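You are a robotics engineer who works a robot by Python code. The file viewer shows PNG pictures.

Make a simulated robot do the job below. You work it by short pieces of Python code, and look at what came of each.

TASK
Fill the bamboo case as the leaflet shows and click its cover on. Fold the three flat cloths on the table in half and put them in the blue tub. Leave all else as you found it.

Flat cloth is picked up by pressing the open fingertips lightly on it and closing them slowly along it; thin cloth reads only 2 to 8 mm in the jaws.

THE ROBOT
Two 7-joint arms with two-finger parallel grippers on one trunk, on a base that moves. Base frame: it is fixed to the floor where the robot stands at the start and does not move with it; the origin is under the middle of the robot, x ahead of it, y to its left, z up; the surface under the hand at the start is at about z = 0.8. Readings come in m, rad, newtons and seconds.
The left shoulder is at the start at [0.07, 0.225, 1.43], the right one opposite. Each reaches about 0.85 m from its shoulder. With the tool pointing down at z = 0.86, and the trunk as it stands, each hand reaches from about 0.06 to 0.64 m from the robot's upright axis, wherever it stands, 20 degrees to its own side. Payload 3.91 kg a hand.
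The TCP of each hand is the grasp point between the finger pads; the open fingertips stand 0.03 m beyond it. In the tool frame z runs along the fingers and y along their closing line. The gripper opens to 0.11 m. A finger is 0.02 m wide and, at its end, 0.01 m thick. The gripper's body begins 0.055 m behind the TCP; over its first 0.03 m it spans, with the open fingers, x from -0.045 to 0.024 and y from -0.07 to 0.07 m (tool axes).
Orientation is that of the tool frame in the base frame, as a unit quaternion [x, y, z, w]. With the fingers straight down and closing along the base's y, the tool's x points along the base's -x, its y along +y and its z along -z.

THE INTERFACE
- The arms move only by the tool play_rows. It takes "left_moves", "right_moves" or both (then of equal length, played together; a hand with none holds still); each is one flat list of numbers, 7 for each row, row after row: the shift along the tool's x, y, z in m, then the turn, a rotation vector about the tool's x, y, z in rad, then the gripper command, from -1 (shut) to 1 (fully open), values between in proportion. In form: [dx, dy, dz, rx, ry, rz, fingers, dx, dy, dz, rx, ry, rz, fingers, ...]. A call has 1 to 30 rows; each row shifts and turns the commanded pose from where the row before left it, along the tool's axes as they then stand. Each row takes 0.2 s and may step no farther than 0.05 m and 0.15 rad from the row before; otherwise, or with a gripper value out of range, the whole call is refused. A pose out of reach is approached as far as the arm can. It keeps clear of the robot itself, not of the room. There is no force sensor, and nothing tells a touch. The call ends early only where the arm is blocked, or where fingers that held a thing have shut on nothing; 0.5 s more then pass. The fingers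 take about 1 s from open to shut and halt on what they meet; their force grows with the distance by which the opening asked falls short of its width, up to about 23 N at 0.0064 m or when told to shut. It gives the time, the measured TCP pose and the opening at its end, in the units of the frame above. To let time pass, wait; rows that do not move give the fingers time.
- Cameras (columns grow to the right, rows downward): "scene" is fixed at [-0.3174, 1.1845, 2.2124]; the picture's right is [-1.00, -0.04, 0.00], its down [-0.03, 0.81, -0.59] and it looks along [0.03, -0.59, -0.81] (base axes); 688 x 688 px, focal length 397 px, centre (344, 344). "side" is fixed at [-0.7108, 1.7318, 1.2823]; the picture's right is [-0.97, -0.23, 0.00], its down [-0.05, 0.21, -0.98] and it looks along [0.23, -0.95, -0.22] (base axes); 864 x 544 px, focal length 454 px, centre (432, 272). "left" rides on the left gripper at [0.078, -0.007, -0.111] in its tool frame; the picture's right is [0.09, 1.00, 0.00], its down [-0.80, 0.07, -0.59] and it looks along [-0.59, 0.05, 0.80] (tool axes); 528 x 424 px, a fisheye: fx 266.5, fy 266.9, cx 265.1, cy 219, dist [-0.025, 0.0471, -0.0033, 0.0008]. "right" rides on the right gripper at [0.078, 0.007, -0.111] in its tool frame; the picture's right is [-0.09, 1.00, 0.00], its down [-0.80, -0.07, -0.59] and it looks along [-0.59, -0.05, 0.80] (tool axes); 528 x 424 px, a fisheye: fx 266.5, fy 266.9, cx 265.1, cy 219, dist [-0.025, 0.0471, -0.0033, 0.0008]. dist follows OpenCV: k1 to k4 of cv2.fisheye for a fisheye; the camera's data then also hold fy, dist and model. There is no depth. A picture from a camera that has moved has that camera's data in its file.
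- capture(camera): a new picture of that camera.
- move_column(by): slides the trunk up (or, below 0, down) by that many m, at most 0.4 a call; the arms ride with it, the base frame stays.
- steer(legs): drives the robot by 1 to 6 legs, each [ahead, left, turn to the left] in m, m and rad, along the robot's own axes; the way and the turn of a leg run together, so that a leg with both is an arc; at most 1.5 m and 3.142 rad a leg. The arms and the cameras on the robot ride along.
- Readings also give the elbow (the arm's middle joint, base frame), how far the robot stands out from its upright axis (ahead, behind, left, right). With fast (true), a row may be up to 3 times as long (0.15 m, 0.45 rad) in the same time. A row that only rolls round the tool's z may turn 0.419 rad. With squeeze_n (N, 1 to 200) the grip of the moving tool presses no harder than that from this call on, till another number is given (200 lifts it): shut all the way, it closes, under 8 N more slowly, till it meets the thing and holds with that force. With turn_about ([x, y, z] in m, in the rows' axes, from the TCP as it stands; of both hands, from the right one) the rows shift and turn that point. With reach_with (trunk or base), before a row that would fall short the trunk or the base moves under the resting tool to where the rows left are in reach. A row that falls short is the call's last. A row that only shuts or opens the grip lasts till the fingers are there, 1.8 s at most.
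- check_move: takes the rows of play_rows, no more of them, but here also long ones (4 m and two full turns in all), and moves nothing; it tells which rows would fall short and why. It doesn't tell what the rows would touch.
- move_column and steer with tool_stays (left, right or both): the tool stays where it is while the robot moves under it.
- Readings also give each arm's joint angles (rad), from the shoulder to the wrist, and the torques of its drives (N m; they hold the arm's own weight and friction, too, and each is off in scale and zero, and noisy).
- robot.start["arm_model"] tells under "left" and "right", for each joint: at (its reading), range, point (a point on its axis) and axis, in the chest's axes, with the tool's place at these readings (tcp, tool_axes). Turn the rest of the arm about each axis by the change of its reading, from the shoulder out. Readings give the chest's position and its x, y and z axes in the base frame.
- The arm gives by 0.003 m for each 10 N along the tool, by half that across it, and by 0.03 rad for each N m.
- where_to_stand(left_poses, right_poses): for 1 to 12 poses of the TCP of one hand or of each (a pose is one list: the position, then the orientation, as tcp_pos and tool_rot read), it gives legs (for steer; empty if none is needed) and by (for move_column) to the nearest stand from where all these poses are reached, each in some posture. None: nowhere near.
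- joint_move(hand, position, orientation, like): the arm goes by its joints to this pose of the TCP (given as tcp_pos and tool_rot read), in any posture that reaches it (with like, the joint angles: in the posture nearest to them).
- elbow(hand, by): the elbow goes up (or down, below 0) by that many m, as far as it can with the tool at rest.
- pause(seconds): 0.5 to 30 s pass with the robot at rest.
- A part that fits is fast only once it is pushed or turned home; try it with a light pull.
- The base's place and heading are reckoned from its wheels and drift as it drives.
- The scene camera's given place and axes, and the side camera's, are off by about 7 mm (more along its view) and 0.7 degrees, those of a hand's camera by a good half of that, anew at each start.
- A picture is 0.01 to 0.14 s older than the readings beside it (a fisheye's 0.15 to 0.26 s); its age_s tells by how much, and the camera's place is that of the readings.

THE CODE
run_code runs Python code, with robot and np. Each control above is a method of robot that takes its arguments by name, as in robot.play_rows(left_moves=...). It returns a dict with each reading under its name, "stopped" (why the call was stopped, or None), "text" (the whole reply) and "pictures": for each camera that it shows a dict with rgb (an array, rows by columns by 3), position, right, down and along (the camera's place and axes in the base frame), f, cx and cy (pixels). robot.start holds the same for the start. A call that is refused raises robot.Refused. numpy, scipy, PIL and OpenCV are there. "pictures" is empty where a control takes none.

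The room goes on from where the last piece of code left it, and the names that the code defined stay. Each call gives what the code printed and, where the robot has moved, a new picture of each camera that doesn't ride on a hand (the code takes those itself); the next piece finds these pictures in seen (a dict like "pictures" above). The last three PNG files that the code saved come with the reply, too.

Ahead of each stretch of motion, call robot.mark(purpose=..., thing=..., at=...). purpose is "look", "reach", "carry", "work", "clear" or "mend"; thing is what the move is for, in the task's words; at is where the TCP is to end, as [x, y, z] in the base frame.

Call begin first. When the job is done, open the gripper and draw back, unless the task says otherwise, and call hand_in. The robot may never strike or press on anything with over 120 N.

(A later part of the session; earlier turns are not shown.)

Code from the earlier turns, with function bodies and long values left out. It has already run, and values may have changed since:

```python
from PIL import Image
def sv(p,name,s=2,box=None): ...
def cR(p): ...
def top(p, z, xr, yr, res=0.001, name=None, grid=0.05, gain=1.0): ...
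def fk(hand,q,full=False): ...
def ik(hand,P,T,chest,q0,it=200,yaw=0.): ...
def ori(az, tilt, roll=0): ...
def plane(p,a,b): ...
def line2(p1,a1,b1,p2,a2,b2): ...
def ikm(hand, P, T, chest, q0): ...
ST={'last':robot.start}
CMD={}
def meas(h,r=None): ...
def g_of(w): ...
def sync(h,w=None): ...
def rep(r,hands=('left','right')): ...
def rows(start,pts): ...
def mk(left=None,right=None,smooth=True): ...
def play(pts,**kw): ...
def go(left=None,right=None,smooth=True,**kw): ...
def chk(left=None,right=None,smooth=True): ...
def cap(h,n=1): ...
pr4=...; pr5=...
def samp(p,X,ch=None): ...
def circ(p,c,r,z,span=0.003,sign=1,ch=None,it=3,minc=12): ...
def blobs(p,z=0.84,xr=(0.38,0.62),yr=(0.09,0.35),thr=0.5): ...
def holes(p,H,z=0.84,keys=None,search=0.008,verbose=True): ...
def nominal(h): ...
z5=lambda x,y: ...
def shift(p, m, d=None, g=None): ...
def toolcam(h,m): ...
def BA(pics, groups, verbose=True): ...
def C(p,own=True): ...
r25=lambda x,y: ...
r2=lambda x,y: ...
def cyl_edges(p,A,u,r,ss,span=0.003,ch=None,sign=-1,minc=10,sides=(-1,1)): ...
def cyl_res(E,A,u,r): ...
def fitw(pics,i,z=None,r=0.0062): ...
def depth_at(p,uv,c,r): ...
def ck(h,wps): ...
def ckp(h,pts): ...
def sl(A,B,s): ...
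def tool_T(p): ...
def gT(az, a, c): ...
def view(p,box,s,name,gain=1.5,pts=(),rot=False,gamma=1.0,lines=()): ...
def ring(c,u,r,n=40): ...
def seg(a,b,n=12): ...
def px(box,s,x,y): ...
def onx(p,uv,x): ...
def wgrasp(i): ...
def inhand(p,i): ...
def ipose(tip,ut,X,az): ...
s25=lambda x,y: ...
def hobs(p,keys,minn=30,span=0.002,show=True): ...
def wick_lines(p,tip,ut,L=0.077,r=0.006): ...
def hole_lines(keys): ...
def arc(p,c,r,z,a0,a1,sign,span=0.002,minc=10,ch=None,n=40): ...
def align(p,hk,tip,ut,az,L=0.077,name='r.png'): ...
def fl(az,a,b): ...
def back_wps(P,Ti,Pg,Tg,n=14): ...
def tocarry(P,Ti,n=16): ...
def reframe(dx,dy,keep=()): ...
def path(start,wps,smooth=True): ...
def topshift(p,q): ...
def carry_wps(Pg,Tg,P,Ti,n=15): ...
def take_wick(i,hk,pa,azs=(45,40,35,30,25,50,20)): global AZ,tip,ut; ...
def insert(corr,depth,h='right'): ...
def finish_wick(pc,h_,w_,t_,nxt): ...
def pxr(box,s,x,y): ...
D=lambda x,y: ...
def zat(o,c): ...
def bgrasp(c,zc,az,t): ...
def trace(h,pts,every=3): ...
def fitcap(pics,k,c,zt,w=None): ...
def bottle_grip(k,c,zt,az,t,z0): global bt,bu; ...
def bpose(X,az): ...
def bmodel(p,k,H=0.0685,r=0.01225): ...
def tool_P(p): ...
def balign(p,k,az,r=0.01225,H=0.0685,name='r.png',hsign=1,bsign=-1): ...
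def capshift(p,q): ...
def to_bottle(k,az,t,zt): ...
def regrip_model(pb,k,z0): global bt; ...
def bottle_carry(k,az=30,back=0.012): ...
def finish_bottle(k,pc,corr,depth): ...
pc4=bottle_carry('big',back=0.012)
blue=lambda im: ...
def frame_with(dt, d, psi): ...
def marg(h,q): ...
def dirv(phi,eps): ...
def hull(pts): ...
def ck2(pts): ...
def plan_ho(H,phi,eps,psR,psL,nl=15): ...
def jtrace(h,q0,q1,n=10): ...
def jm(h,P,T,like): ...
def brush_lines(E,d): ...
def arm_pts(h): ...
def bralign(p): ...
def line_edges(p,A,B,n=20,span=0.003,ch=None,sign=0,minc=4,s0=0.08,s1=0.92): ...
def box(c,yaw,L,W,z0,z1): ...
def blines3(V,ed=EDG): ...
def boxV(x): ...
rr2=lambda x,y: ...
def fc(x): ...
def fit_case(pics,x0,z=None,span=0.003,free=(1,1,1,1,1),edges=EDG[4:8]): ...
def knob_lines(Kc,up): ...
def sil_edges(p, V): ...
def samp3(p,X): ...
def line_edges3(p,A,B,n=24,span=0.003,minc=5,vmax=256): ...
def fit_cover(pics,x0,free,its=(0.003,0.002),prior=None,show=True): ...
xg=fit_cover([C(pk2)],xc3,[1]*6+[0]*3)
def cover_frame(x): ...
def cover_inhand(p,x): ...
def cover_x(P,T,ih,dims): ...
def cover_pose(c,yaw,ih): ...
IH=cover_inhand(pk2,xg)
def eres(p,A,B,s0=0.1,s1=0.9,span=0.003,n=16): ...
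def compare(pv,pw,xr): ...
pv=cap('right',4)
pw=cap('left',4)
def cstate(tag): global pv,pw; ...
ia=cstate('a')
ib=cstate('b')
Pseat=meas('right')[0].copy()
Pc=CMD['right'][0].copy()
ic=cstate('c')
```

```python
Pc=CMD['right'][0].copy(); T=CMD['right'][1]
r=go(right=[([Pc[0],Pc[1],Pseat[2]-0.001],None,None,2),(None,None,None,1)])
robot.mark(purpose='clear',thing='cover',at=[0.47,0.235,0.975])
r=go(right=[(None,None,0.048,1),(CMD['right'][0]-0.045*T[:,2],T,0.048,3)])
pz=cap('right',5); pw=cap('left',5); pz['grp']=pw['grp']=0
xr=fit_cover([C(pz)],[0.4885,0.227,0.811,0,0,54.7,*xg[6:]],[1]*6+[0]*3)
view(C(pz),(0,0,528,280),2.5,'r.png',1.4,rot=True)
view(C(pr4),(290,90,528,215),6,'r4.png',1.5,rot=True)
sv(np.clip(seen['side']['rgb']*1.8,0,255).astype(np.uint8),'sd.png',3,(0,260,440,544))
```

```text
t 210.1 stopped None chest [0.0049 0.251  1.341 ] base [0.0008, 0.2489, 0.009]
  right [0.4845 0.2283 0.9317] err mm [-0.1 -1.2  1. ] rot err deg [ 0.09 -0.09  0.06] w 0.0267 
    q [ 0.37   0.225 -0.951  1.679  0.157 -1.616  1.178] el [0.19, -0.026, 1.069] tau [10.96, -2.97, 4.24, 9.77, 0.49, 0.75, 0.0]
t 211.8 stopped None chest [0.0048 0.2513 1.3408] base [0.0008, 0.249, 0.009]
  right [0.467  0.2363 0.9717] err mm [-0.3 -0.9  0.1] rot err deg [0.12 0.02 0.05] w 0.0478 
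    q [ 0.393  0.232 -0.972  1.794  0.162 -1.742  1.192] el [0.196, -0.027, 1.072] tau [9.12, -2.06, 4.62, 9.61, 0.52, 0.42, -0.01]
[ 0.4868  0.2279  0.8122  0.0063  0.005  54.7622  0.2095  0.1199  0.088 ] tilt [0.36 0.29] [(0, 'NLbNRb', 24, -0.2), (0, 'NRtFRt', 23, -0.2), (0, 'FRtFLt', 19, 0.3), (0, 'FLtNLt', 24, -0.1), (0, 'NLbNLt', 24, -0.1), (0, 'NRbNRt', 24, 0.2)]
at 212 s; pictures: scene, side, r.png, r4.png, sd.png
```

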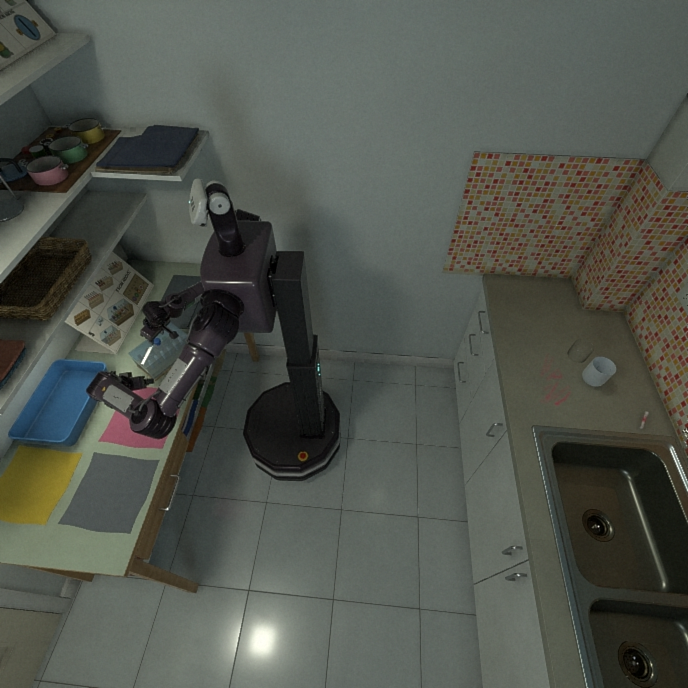

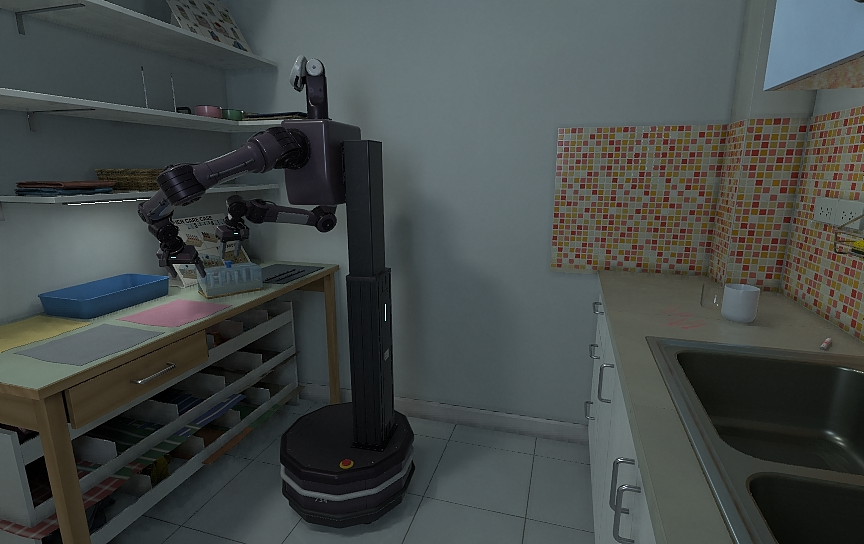

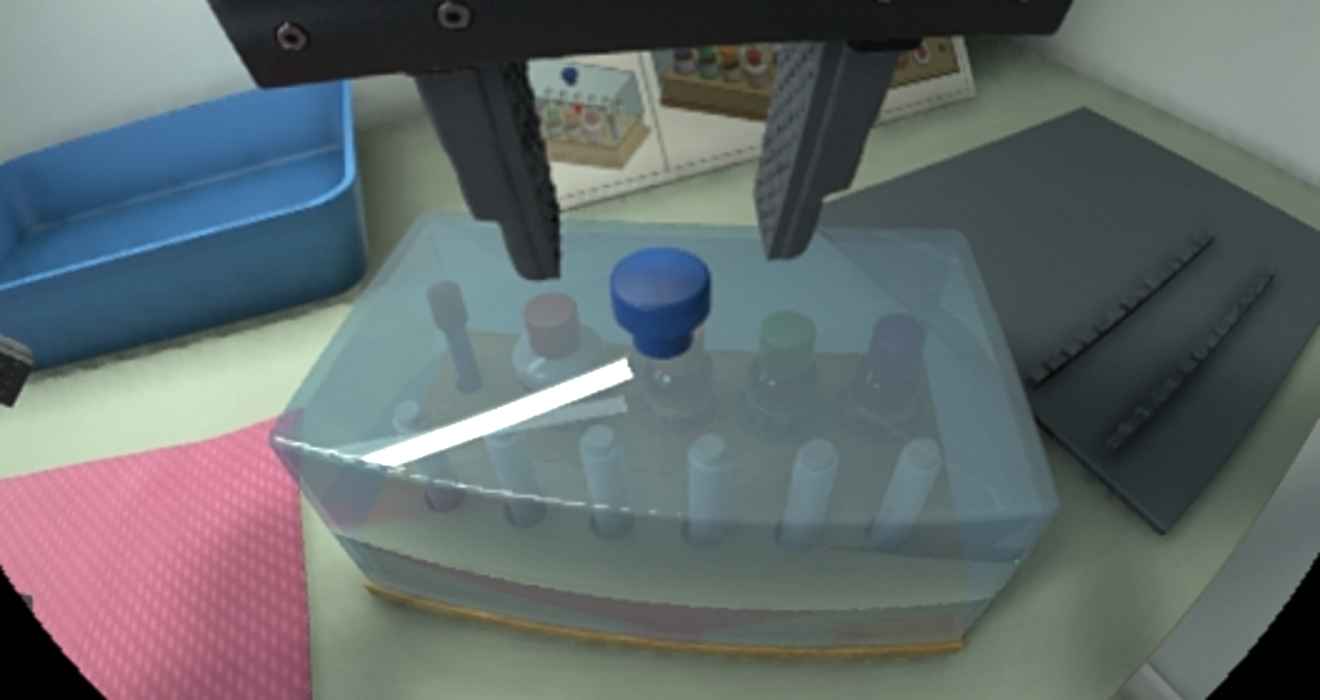

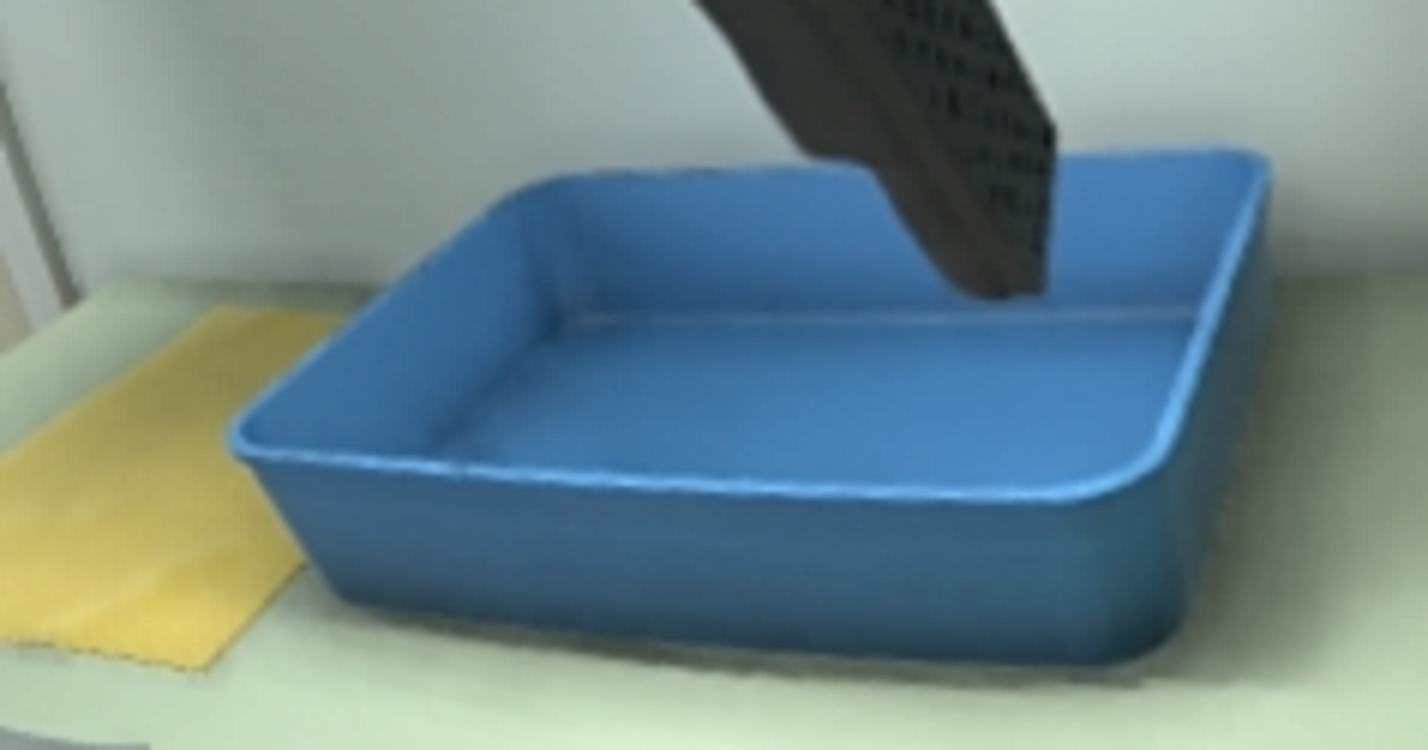

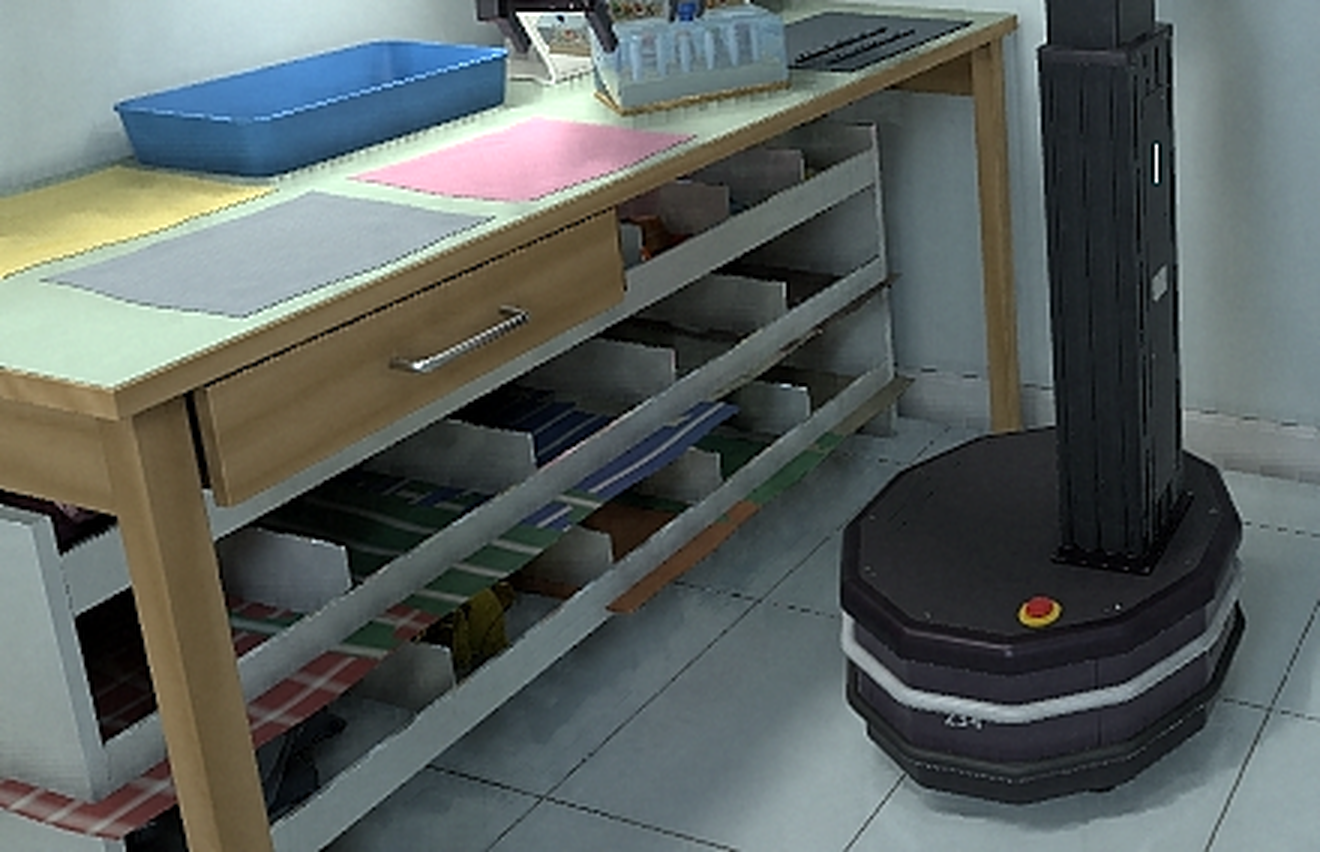

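```python
import inspect
sc=robot.capture(camera='scene'); sd=robot.capture(camera='side')
sc=sc['pictures']['scene']; sd=sd['pictures']['side']
from PIL import Image
Image.fromarray(sc['rgb']).resize((1376,1376),Image.LANCZOS).save('sc.png')
Image.fromarray(sd['rgb']).resize((1728,1088),Image.LANCZOS).save('sd.png')
print(ST['last']['text'])
```

```text
clock: 211.8
left_tcp_pos: [0.4902, 0.4409, 0.9348]
left_tool_rot: [0.581, 0.757, -0.182, 0.238]
left_width: 0.0899
left_joint angles: [0.915, 1.016, -1.295, 1.634, -0.869, 0.105, 0.721]
left_joint torques: [14.7, 4.63, 8.37, 2.95, 0.96, 0.47, 0.13]
left_elbow: [0.208, 0.721, 1.239]
right_tcp_pos: [0.467, 0.2363, 0.9717]
right_tool_rot: [0.196, 0.957, -0.045, 0.209]
right_width: 0.0478
right_joint angles: [0.393, 0.232, -0.972, 1.794, 0.162, -1.742, 1.192]
right_joint torques: [9.12, -2.06, 4.62, 9.61, 0.52, 0.42, -0.01]
right_elbow: [0.196, -0.027, 1.072]
right joints allow a turn about the tool's z of: [2.618, -1.047]
trunk travel left (down, up): [-0.836, 0.104]
robot x, y, heading: [0.0008, 0.249, 0.009]
stands out: [0.55, 0.26, 0.54, 0.34]
chest position: [0.0048, 0.2513, 1.3408]
chest axes: [[1.0, 0.007, -0.0035], [-0.007, 1.0, -0.0014], [0.0035, 0.0014, 1.0]]
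at 212 s; pictures: sc.png, sd.png
```

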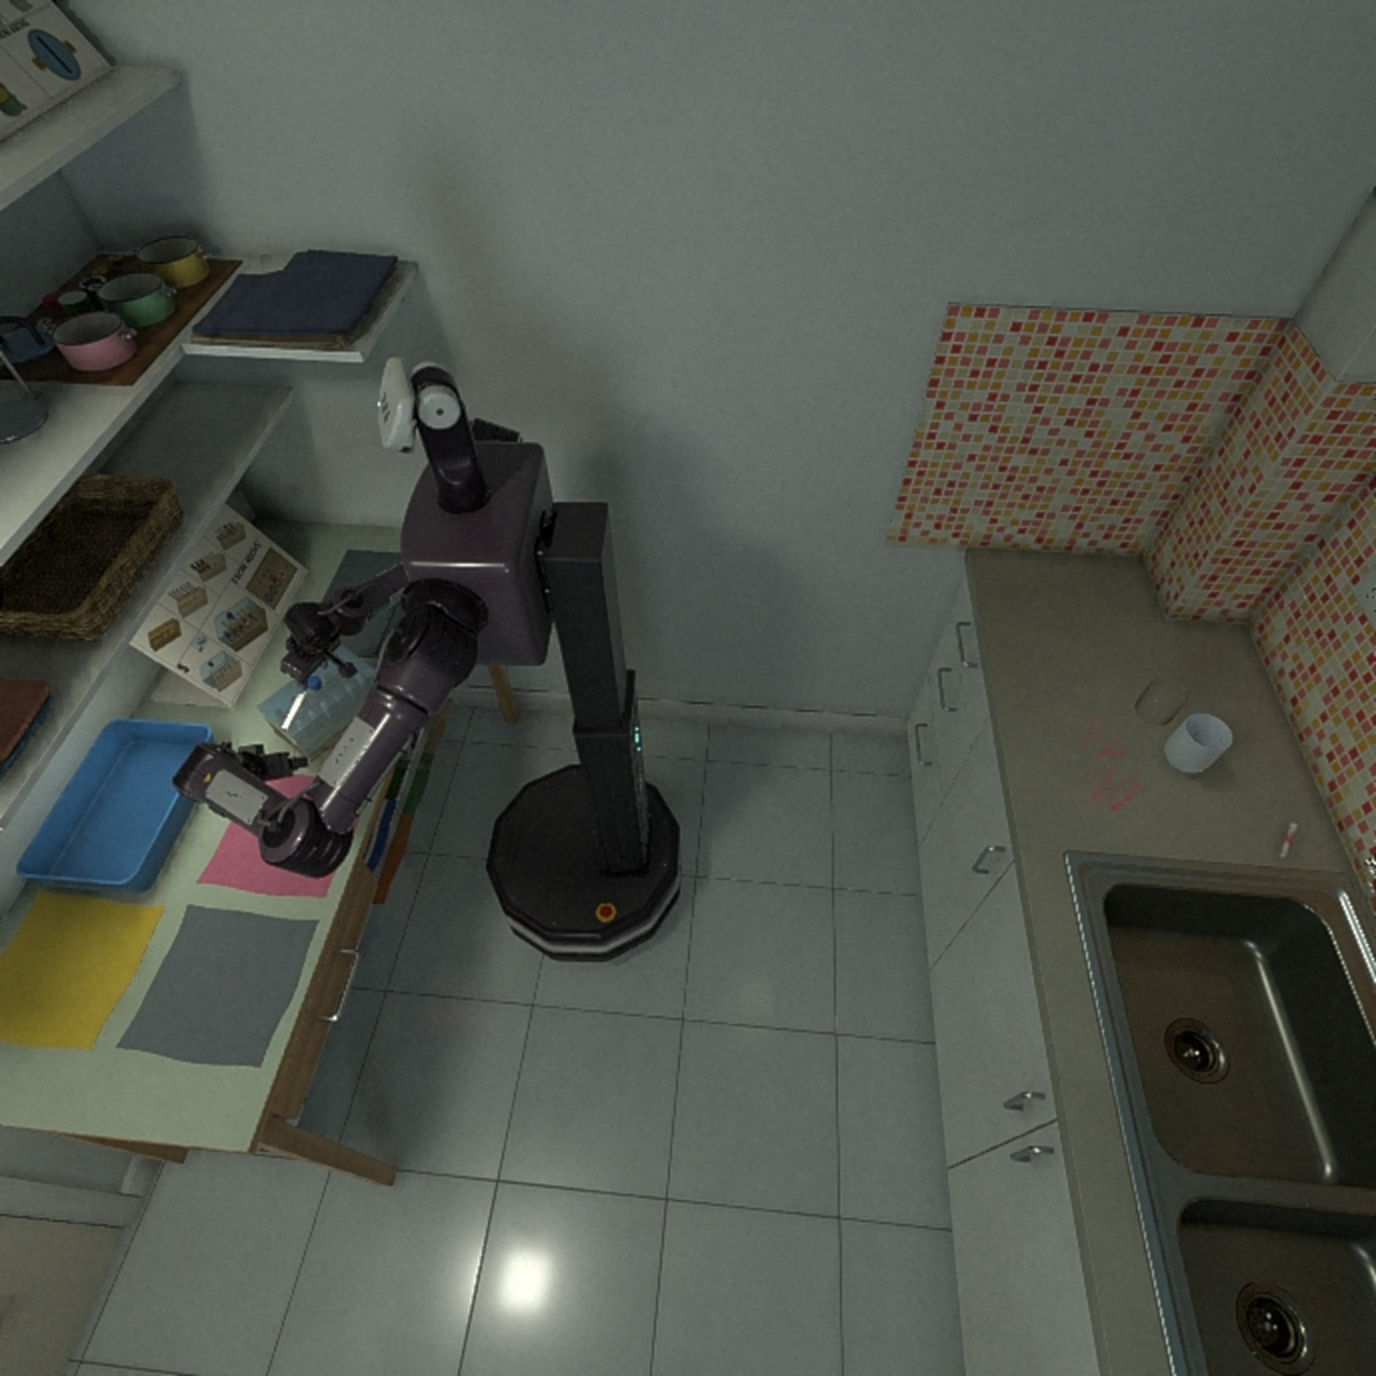

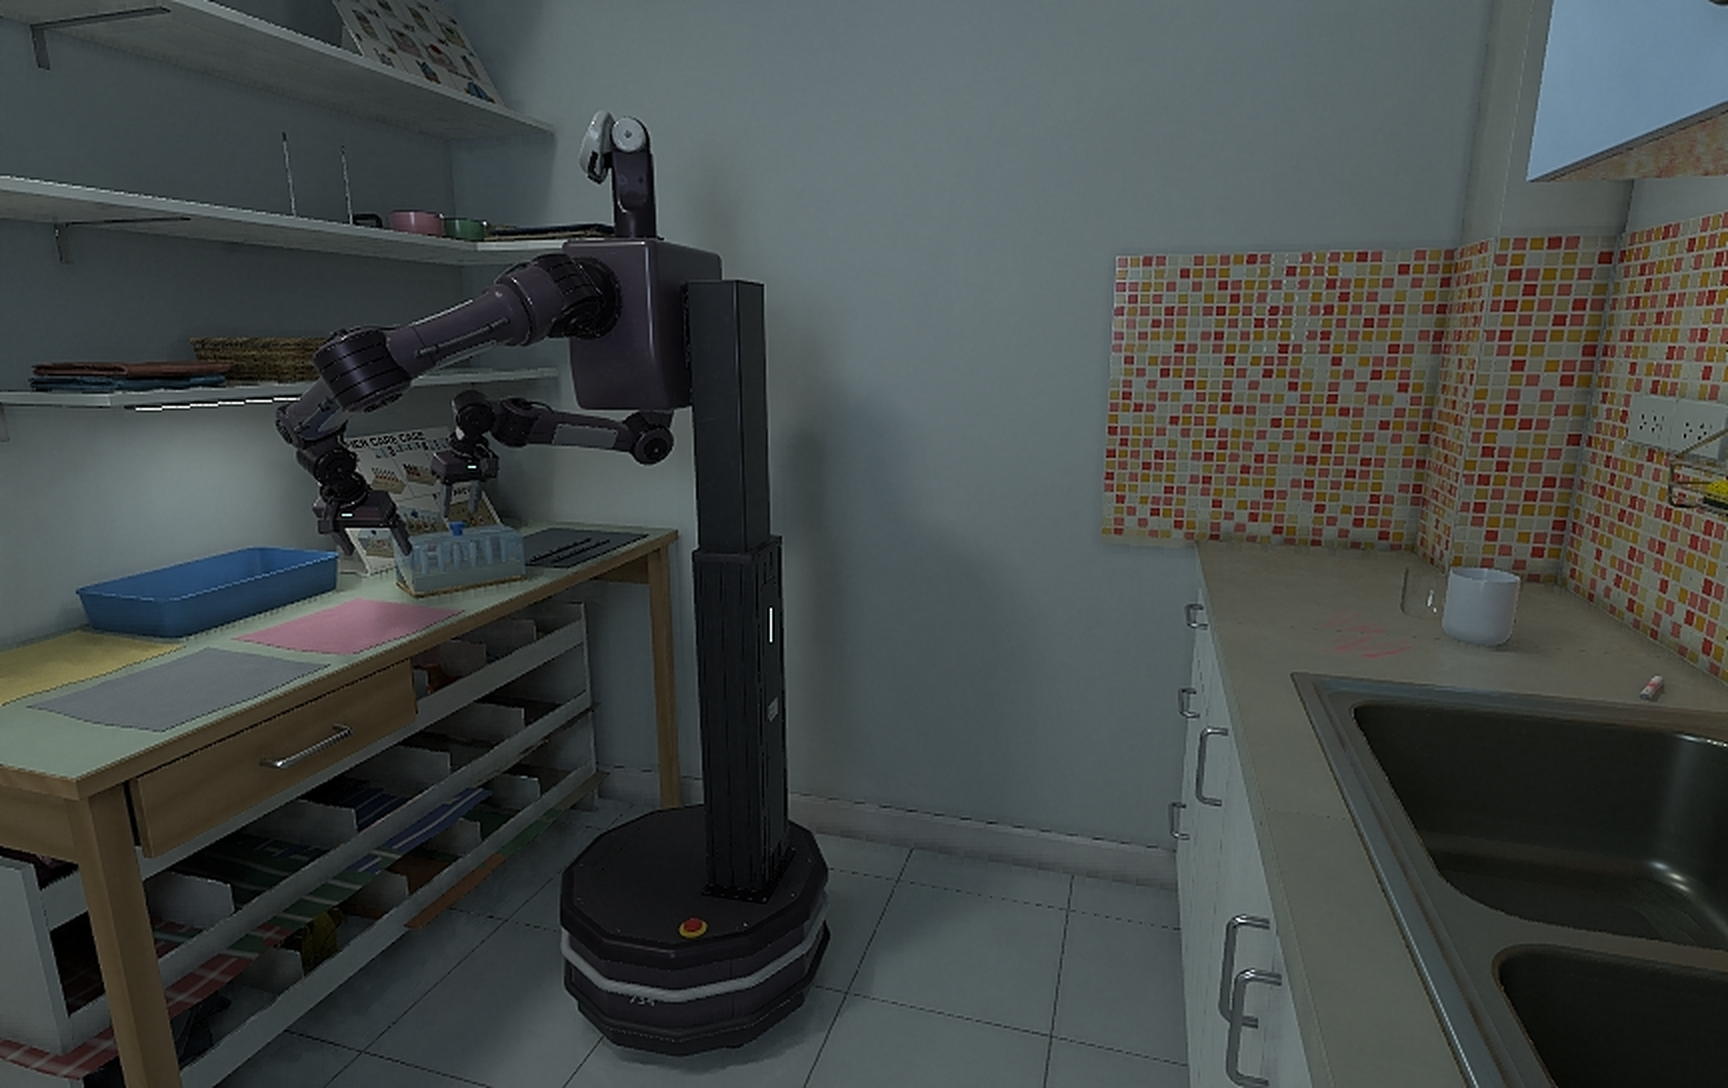

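```python
pL=cap('left',4); pL['grp']=0
pR=cap('right',4); pR['grp']=0
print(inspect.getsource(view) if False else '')
view(pL,(0,0,528,424),2.5,'a.png',gain=1.5,rot=True)
view(pR,(0,0,528,424),2.5,'b.png',gain=1.5,rot=True)
view(pz,(0,0,528,424),2.5,'c.png',gain=1.5,rot=True)
for n in ['pr4','pr5','pr2','pc4','pol','pz']:
    p=globals()[n]; print(n,np.round(p['position'],3),np.round(p['along'],2),p.get('grp'))
```

```text
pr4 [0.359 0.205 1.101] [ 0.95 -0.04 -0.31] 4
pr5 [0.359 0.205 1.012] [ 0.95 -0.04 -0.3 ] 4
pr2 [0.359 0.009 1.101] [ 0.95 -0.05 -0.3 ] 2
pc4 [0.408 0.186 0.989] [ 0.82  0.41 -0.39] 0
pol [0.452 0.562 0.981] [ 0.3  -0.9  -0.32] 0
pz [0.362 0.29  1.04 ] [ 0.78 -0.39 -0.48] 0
at 212 s; pictures: a.png, b.png, c.png
```

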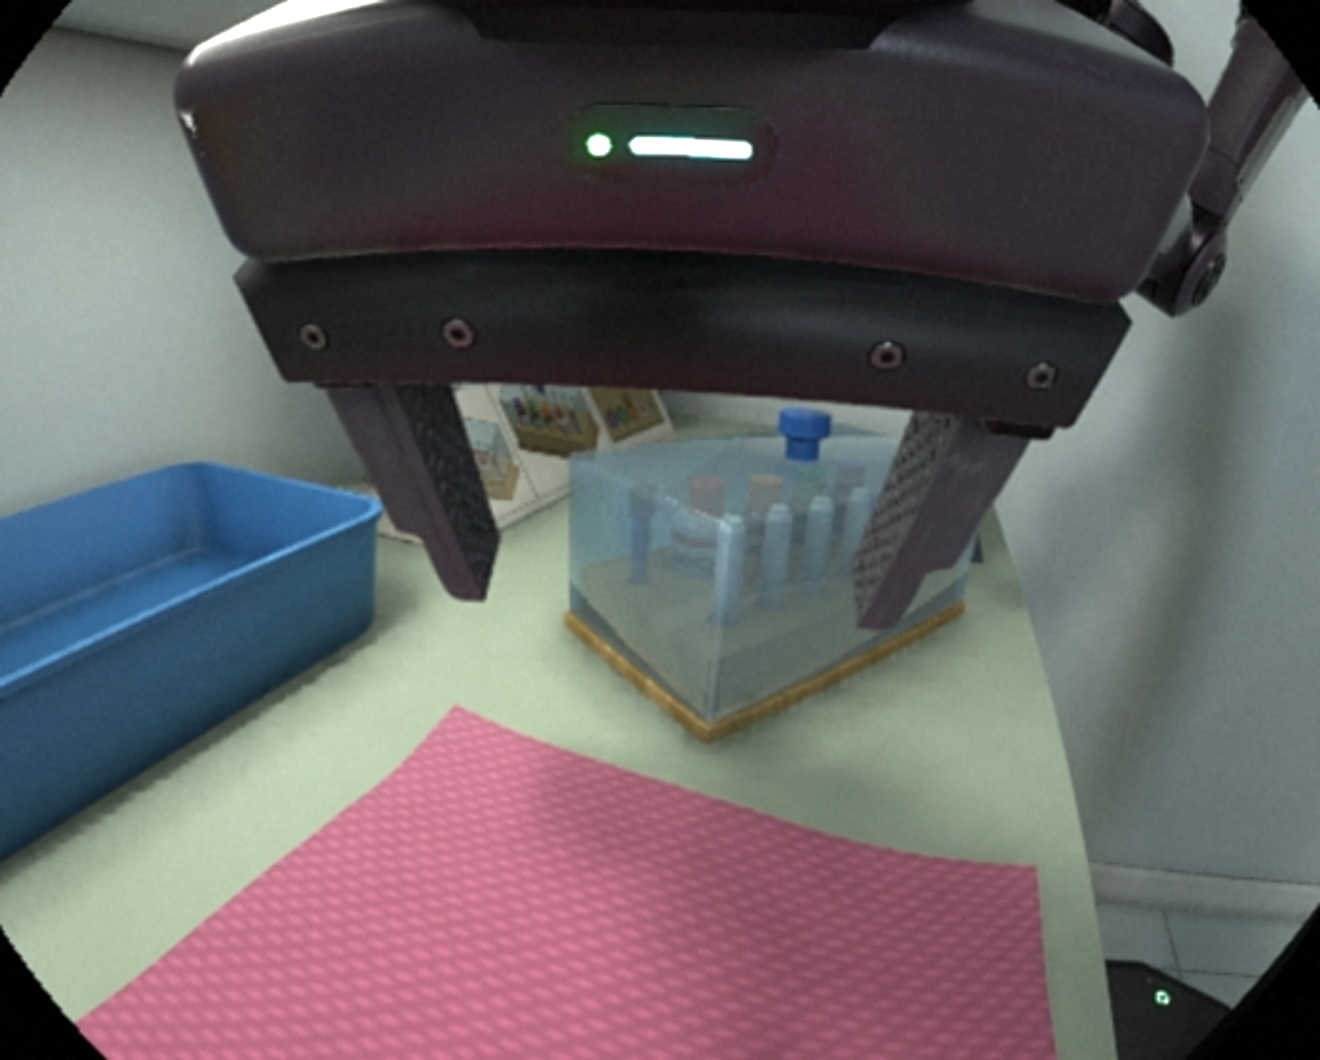

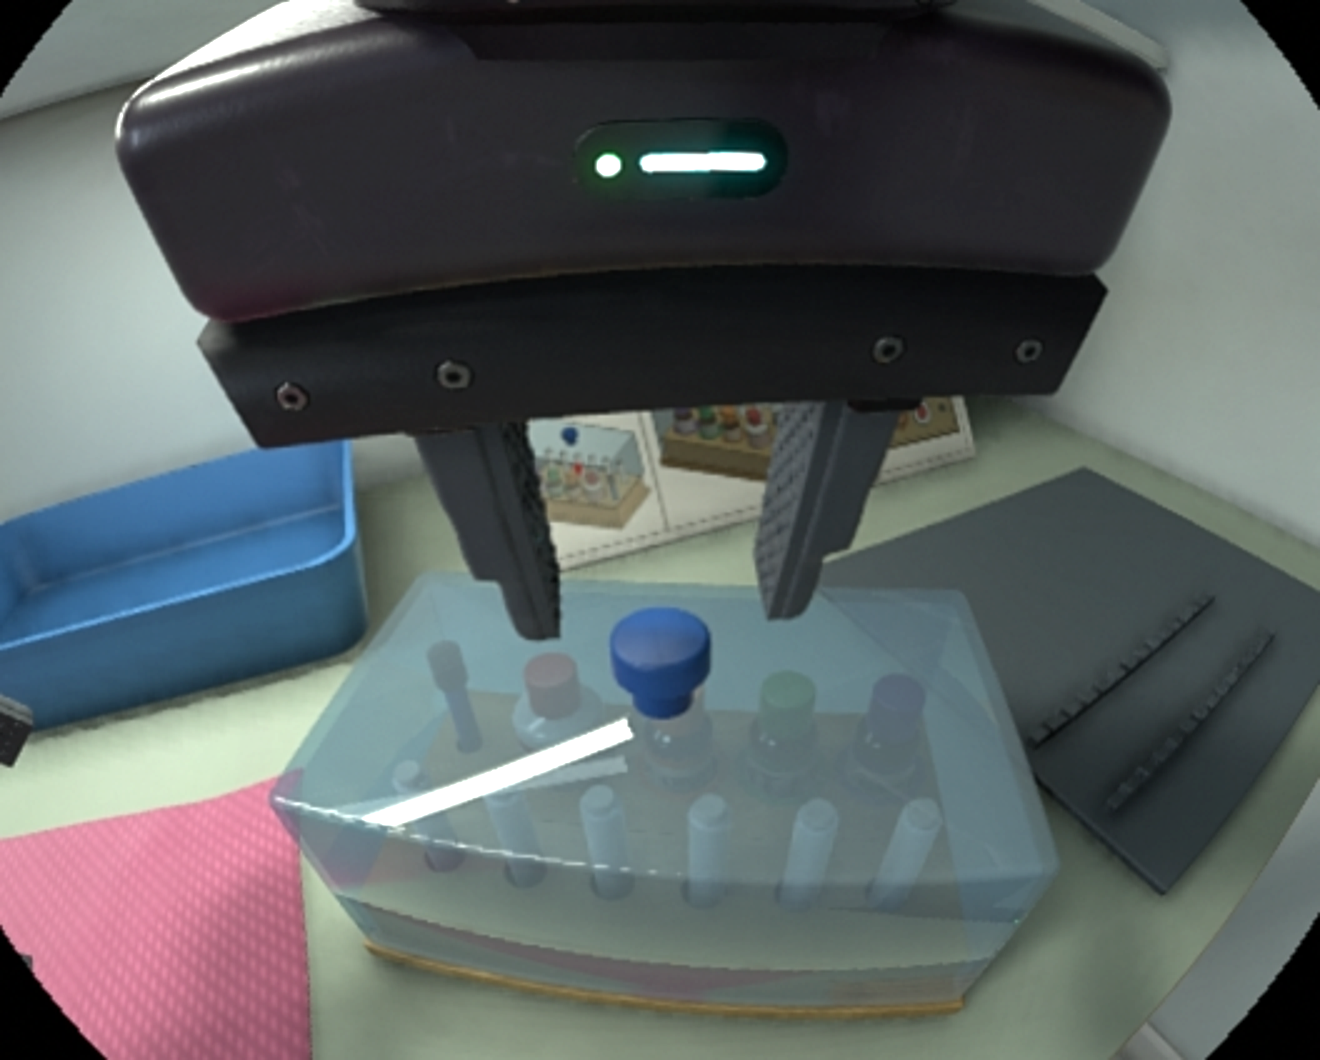

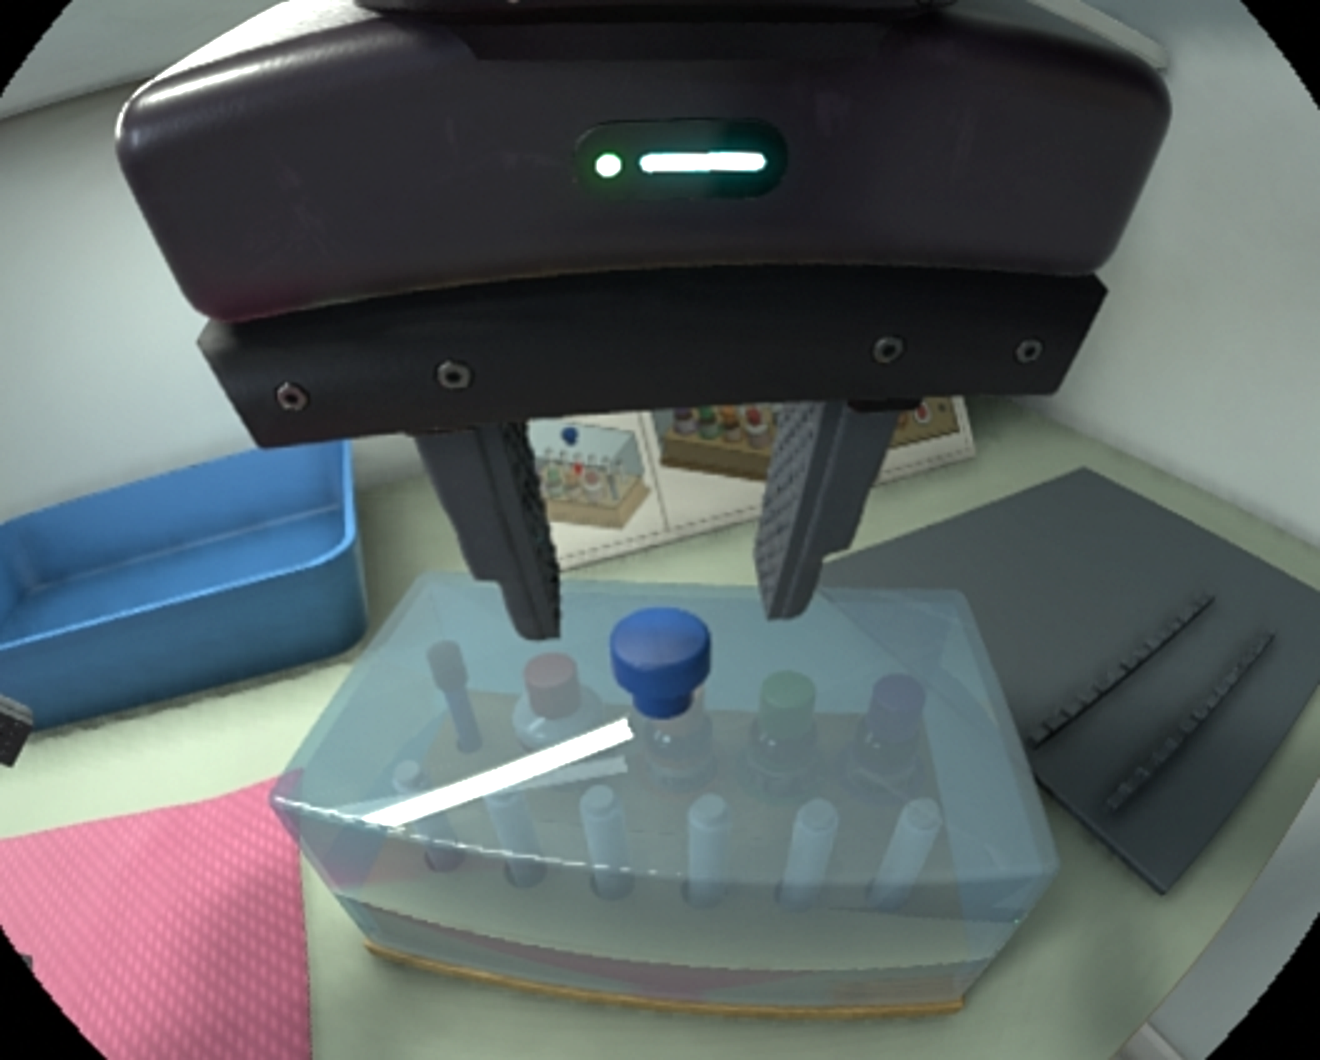

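```python
view(pr4,(0,0,528,424),2.0,'a.png',gain=1.5,rot=True)
view(pc4,(0,0,528,424),2.0,'b.png',gain=1.5,rot=True)
ims=[]
for p in [pr4,pc4,pL,pR]:
    im=top(p,0.885,(0.58,0.98),(0.25,0.75),res=0.001,name='t.png',grid=0.05,gain=1.3)
    ims.append(np.array(Image.open('t.png').convert('RGB')))
print([i.shape for i in ims])
Image.fromarray(np.vstack([np.hstack(ims[:2]),np.hstack(ims[2:])])).save('c.png')
import os; os.remove('t.png')
```

```text
[(400, 500, 3), (400, 500, 3), (400, 500, 3), (400, 500, 3)]
at 212 s; pictures: a.png, b.png, c.png
```

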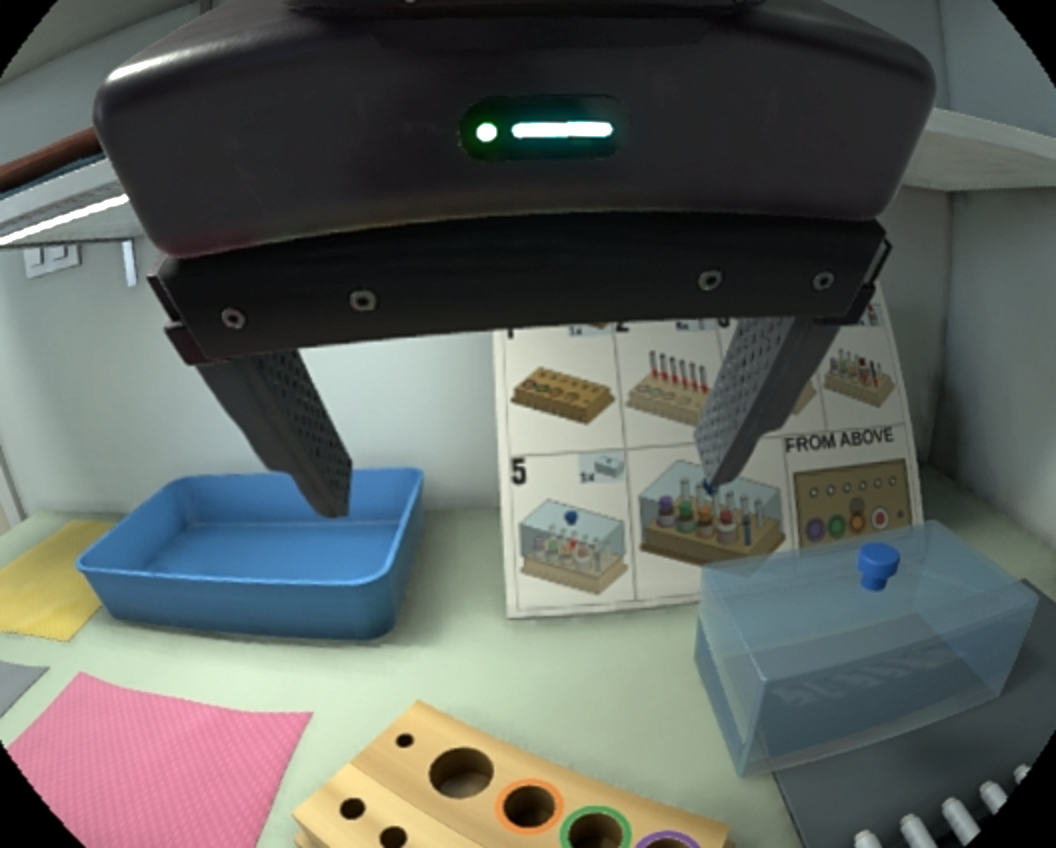

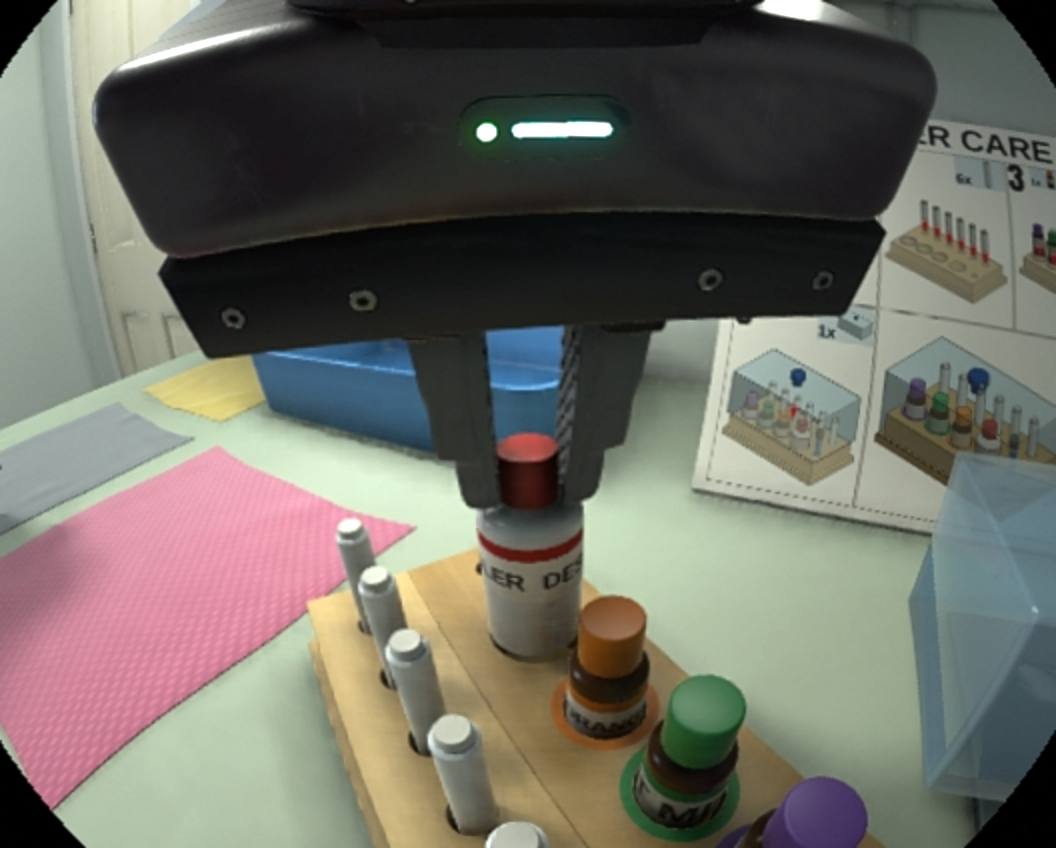

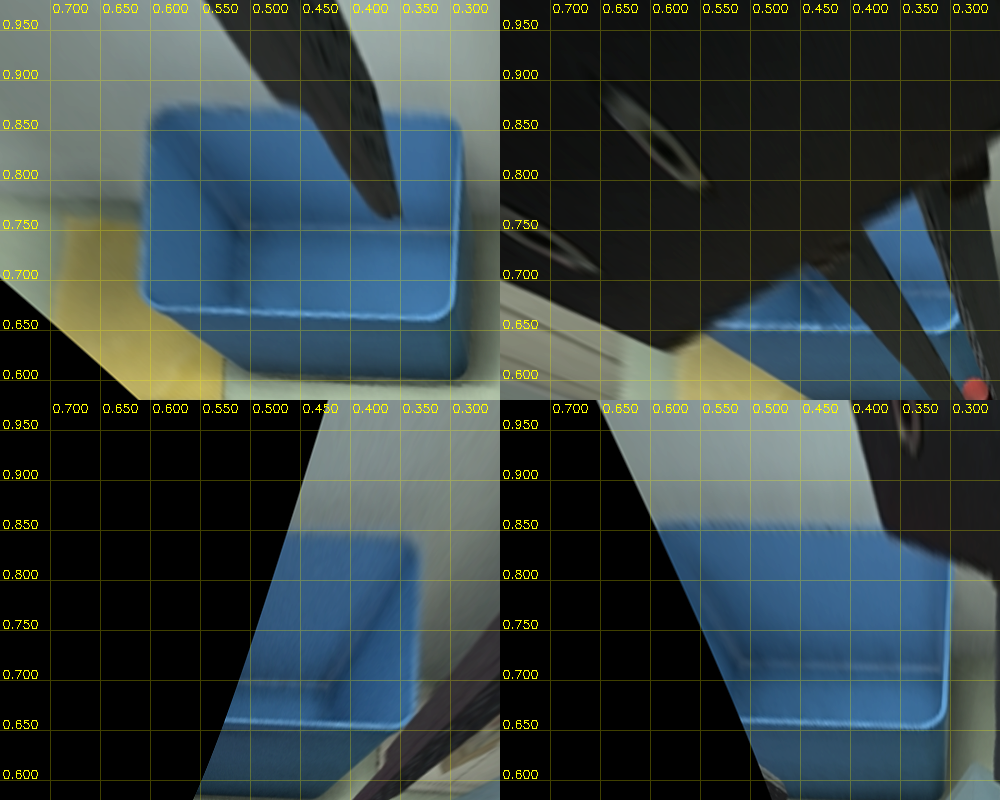

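```python
def multi(ps,z,xr,yr,name,res=0.001,ncol=2,gain=1.3):
    ims=[]
    for p in ps:
        top(p,z,xr,yr,res=res,name='t.png',grid=0.05,gain=gain)
        ims.append(np.array(Image.open('t.png').convert('RGB')))
    os.remove('t.png')
    while len(ims)%ncol: ims.append(np.zeros_like(ims[0]))
    Image.fromarray(np.vstack([np.hstack(ims[i:i+ncol]) for i in range(0,len(ims),ncol)])).save(name)
multi([pr4,pc4,pL,pR,pr5,sc],0.872,(0.62,0.96),(0.25,0.72),'a.png',res=0.0007)
multi([pr4,pc4,pL,pR,pr5,sc],0.80,(0.55,0.96),(0.25,0.72),'b.png',res=0.0008)
```

```text
at 212 s; pictures: a.png, b.png
```

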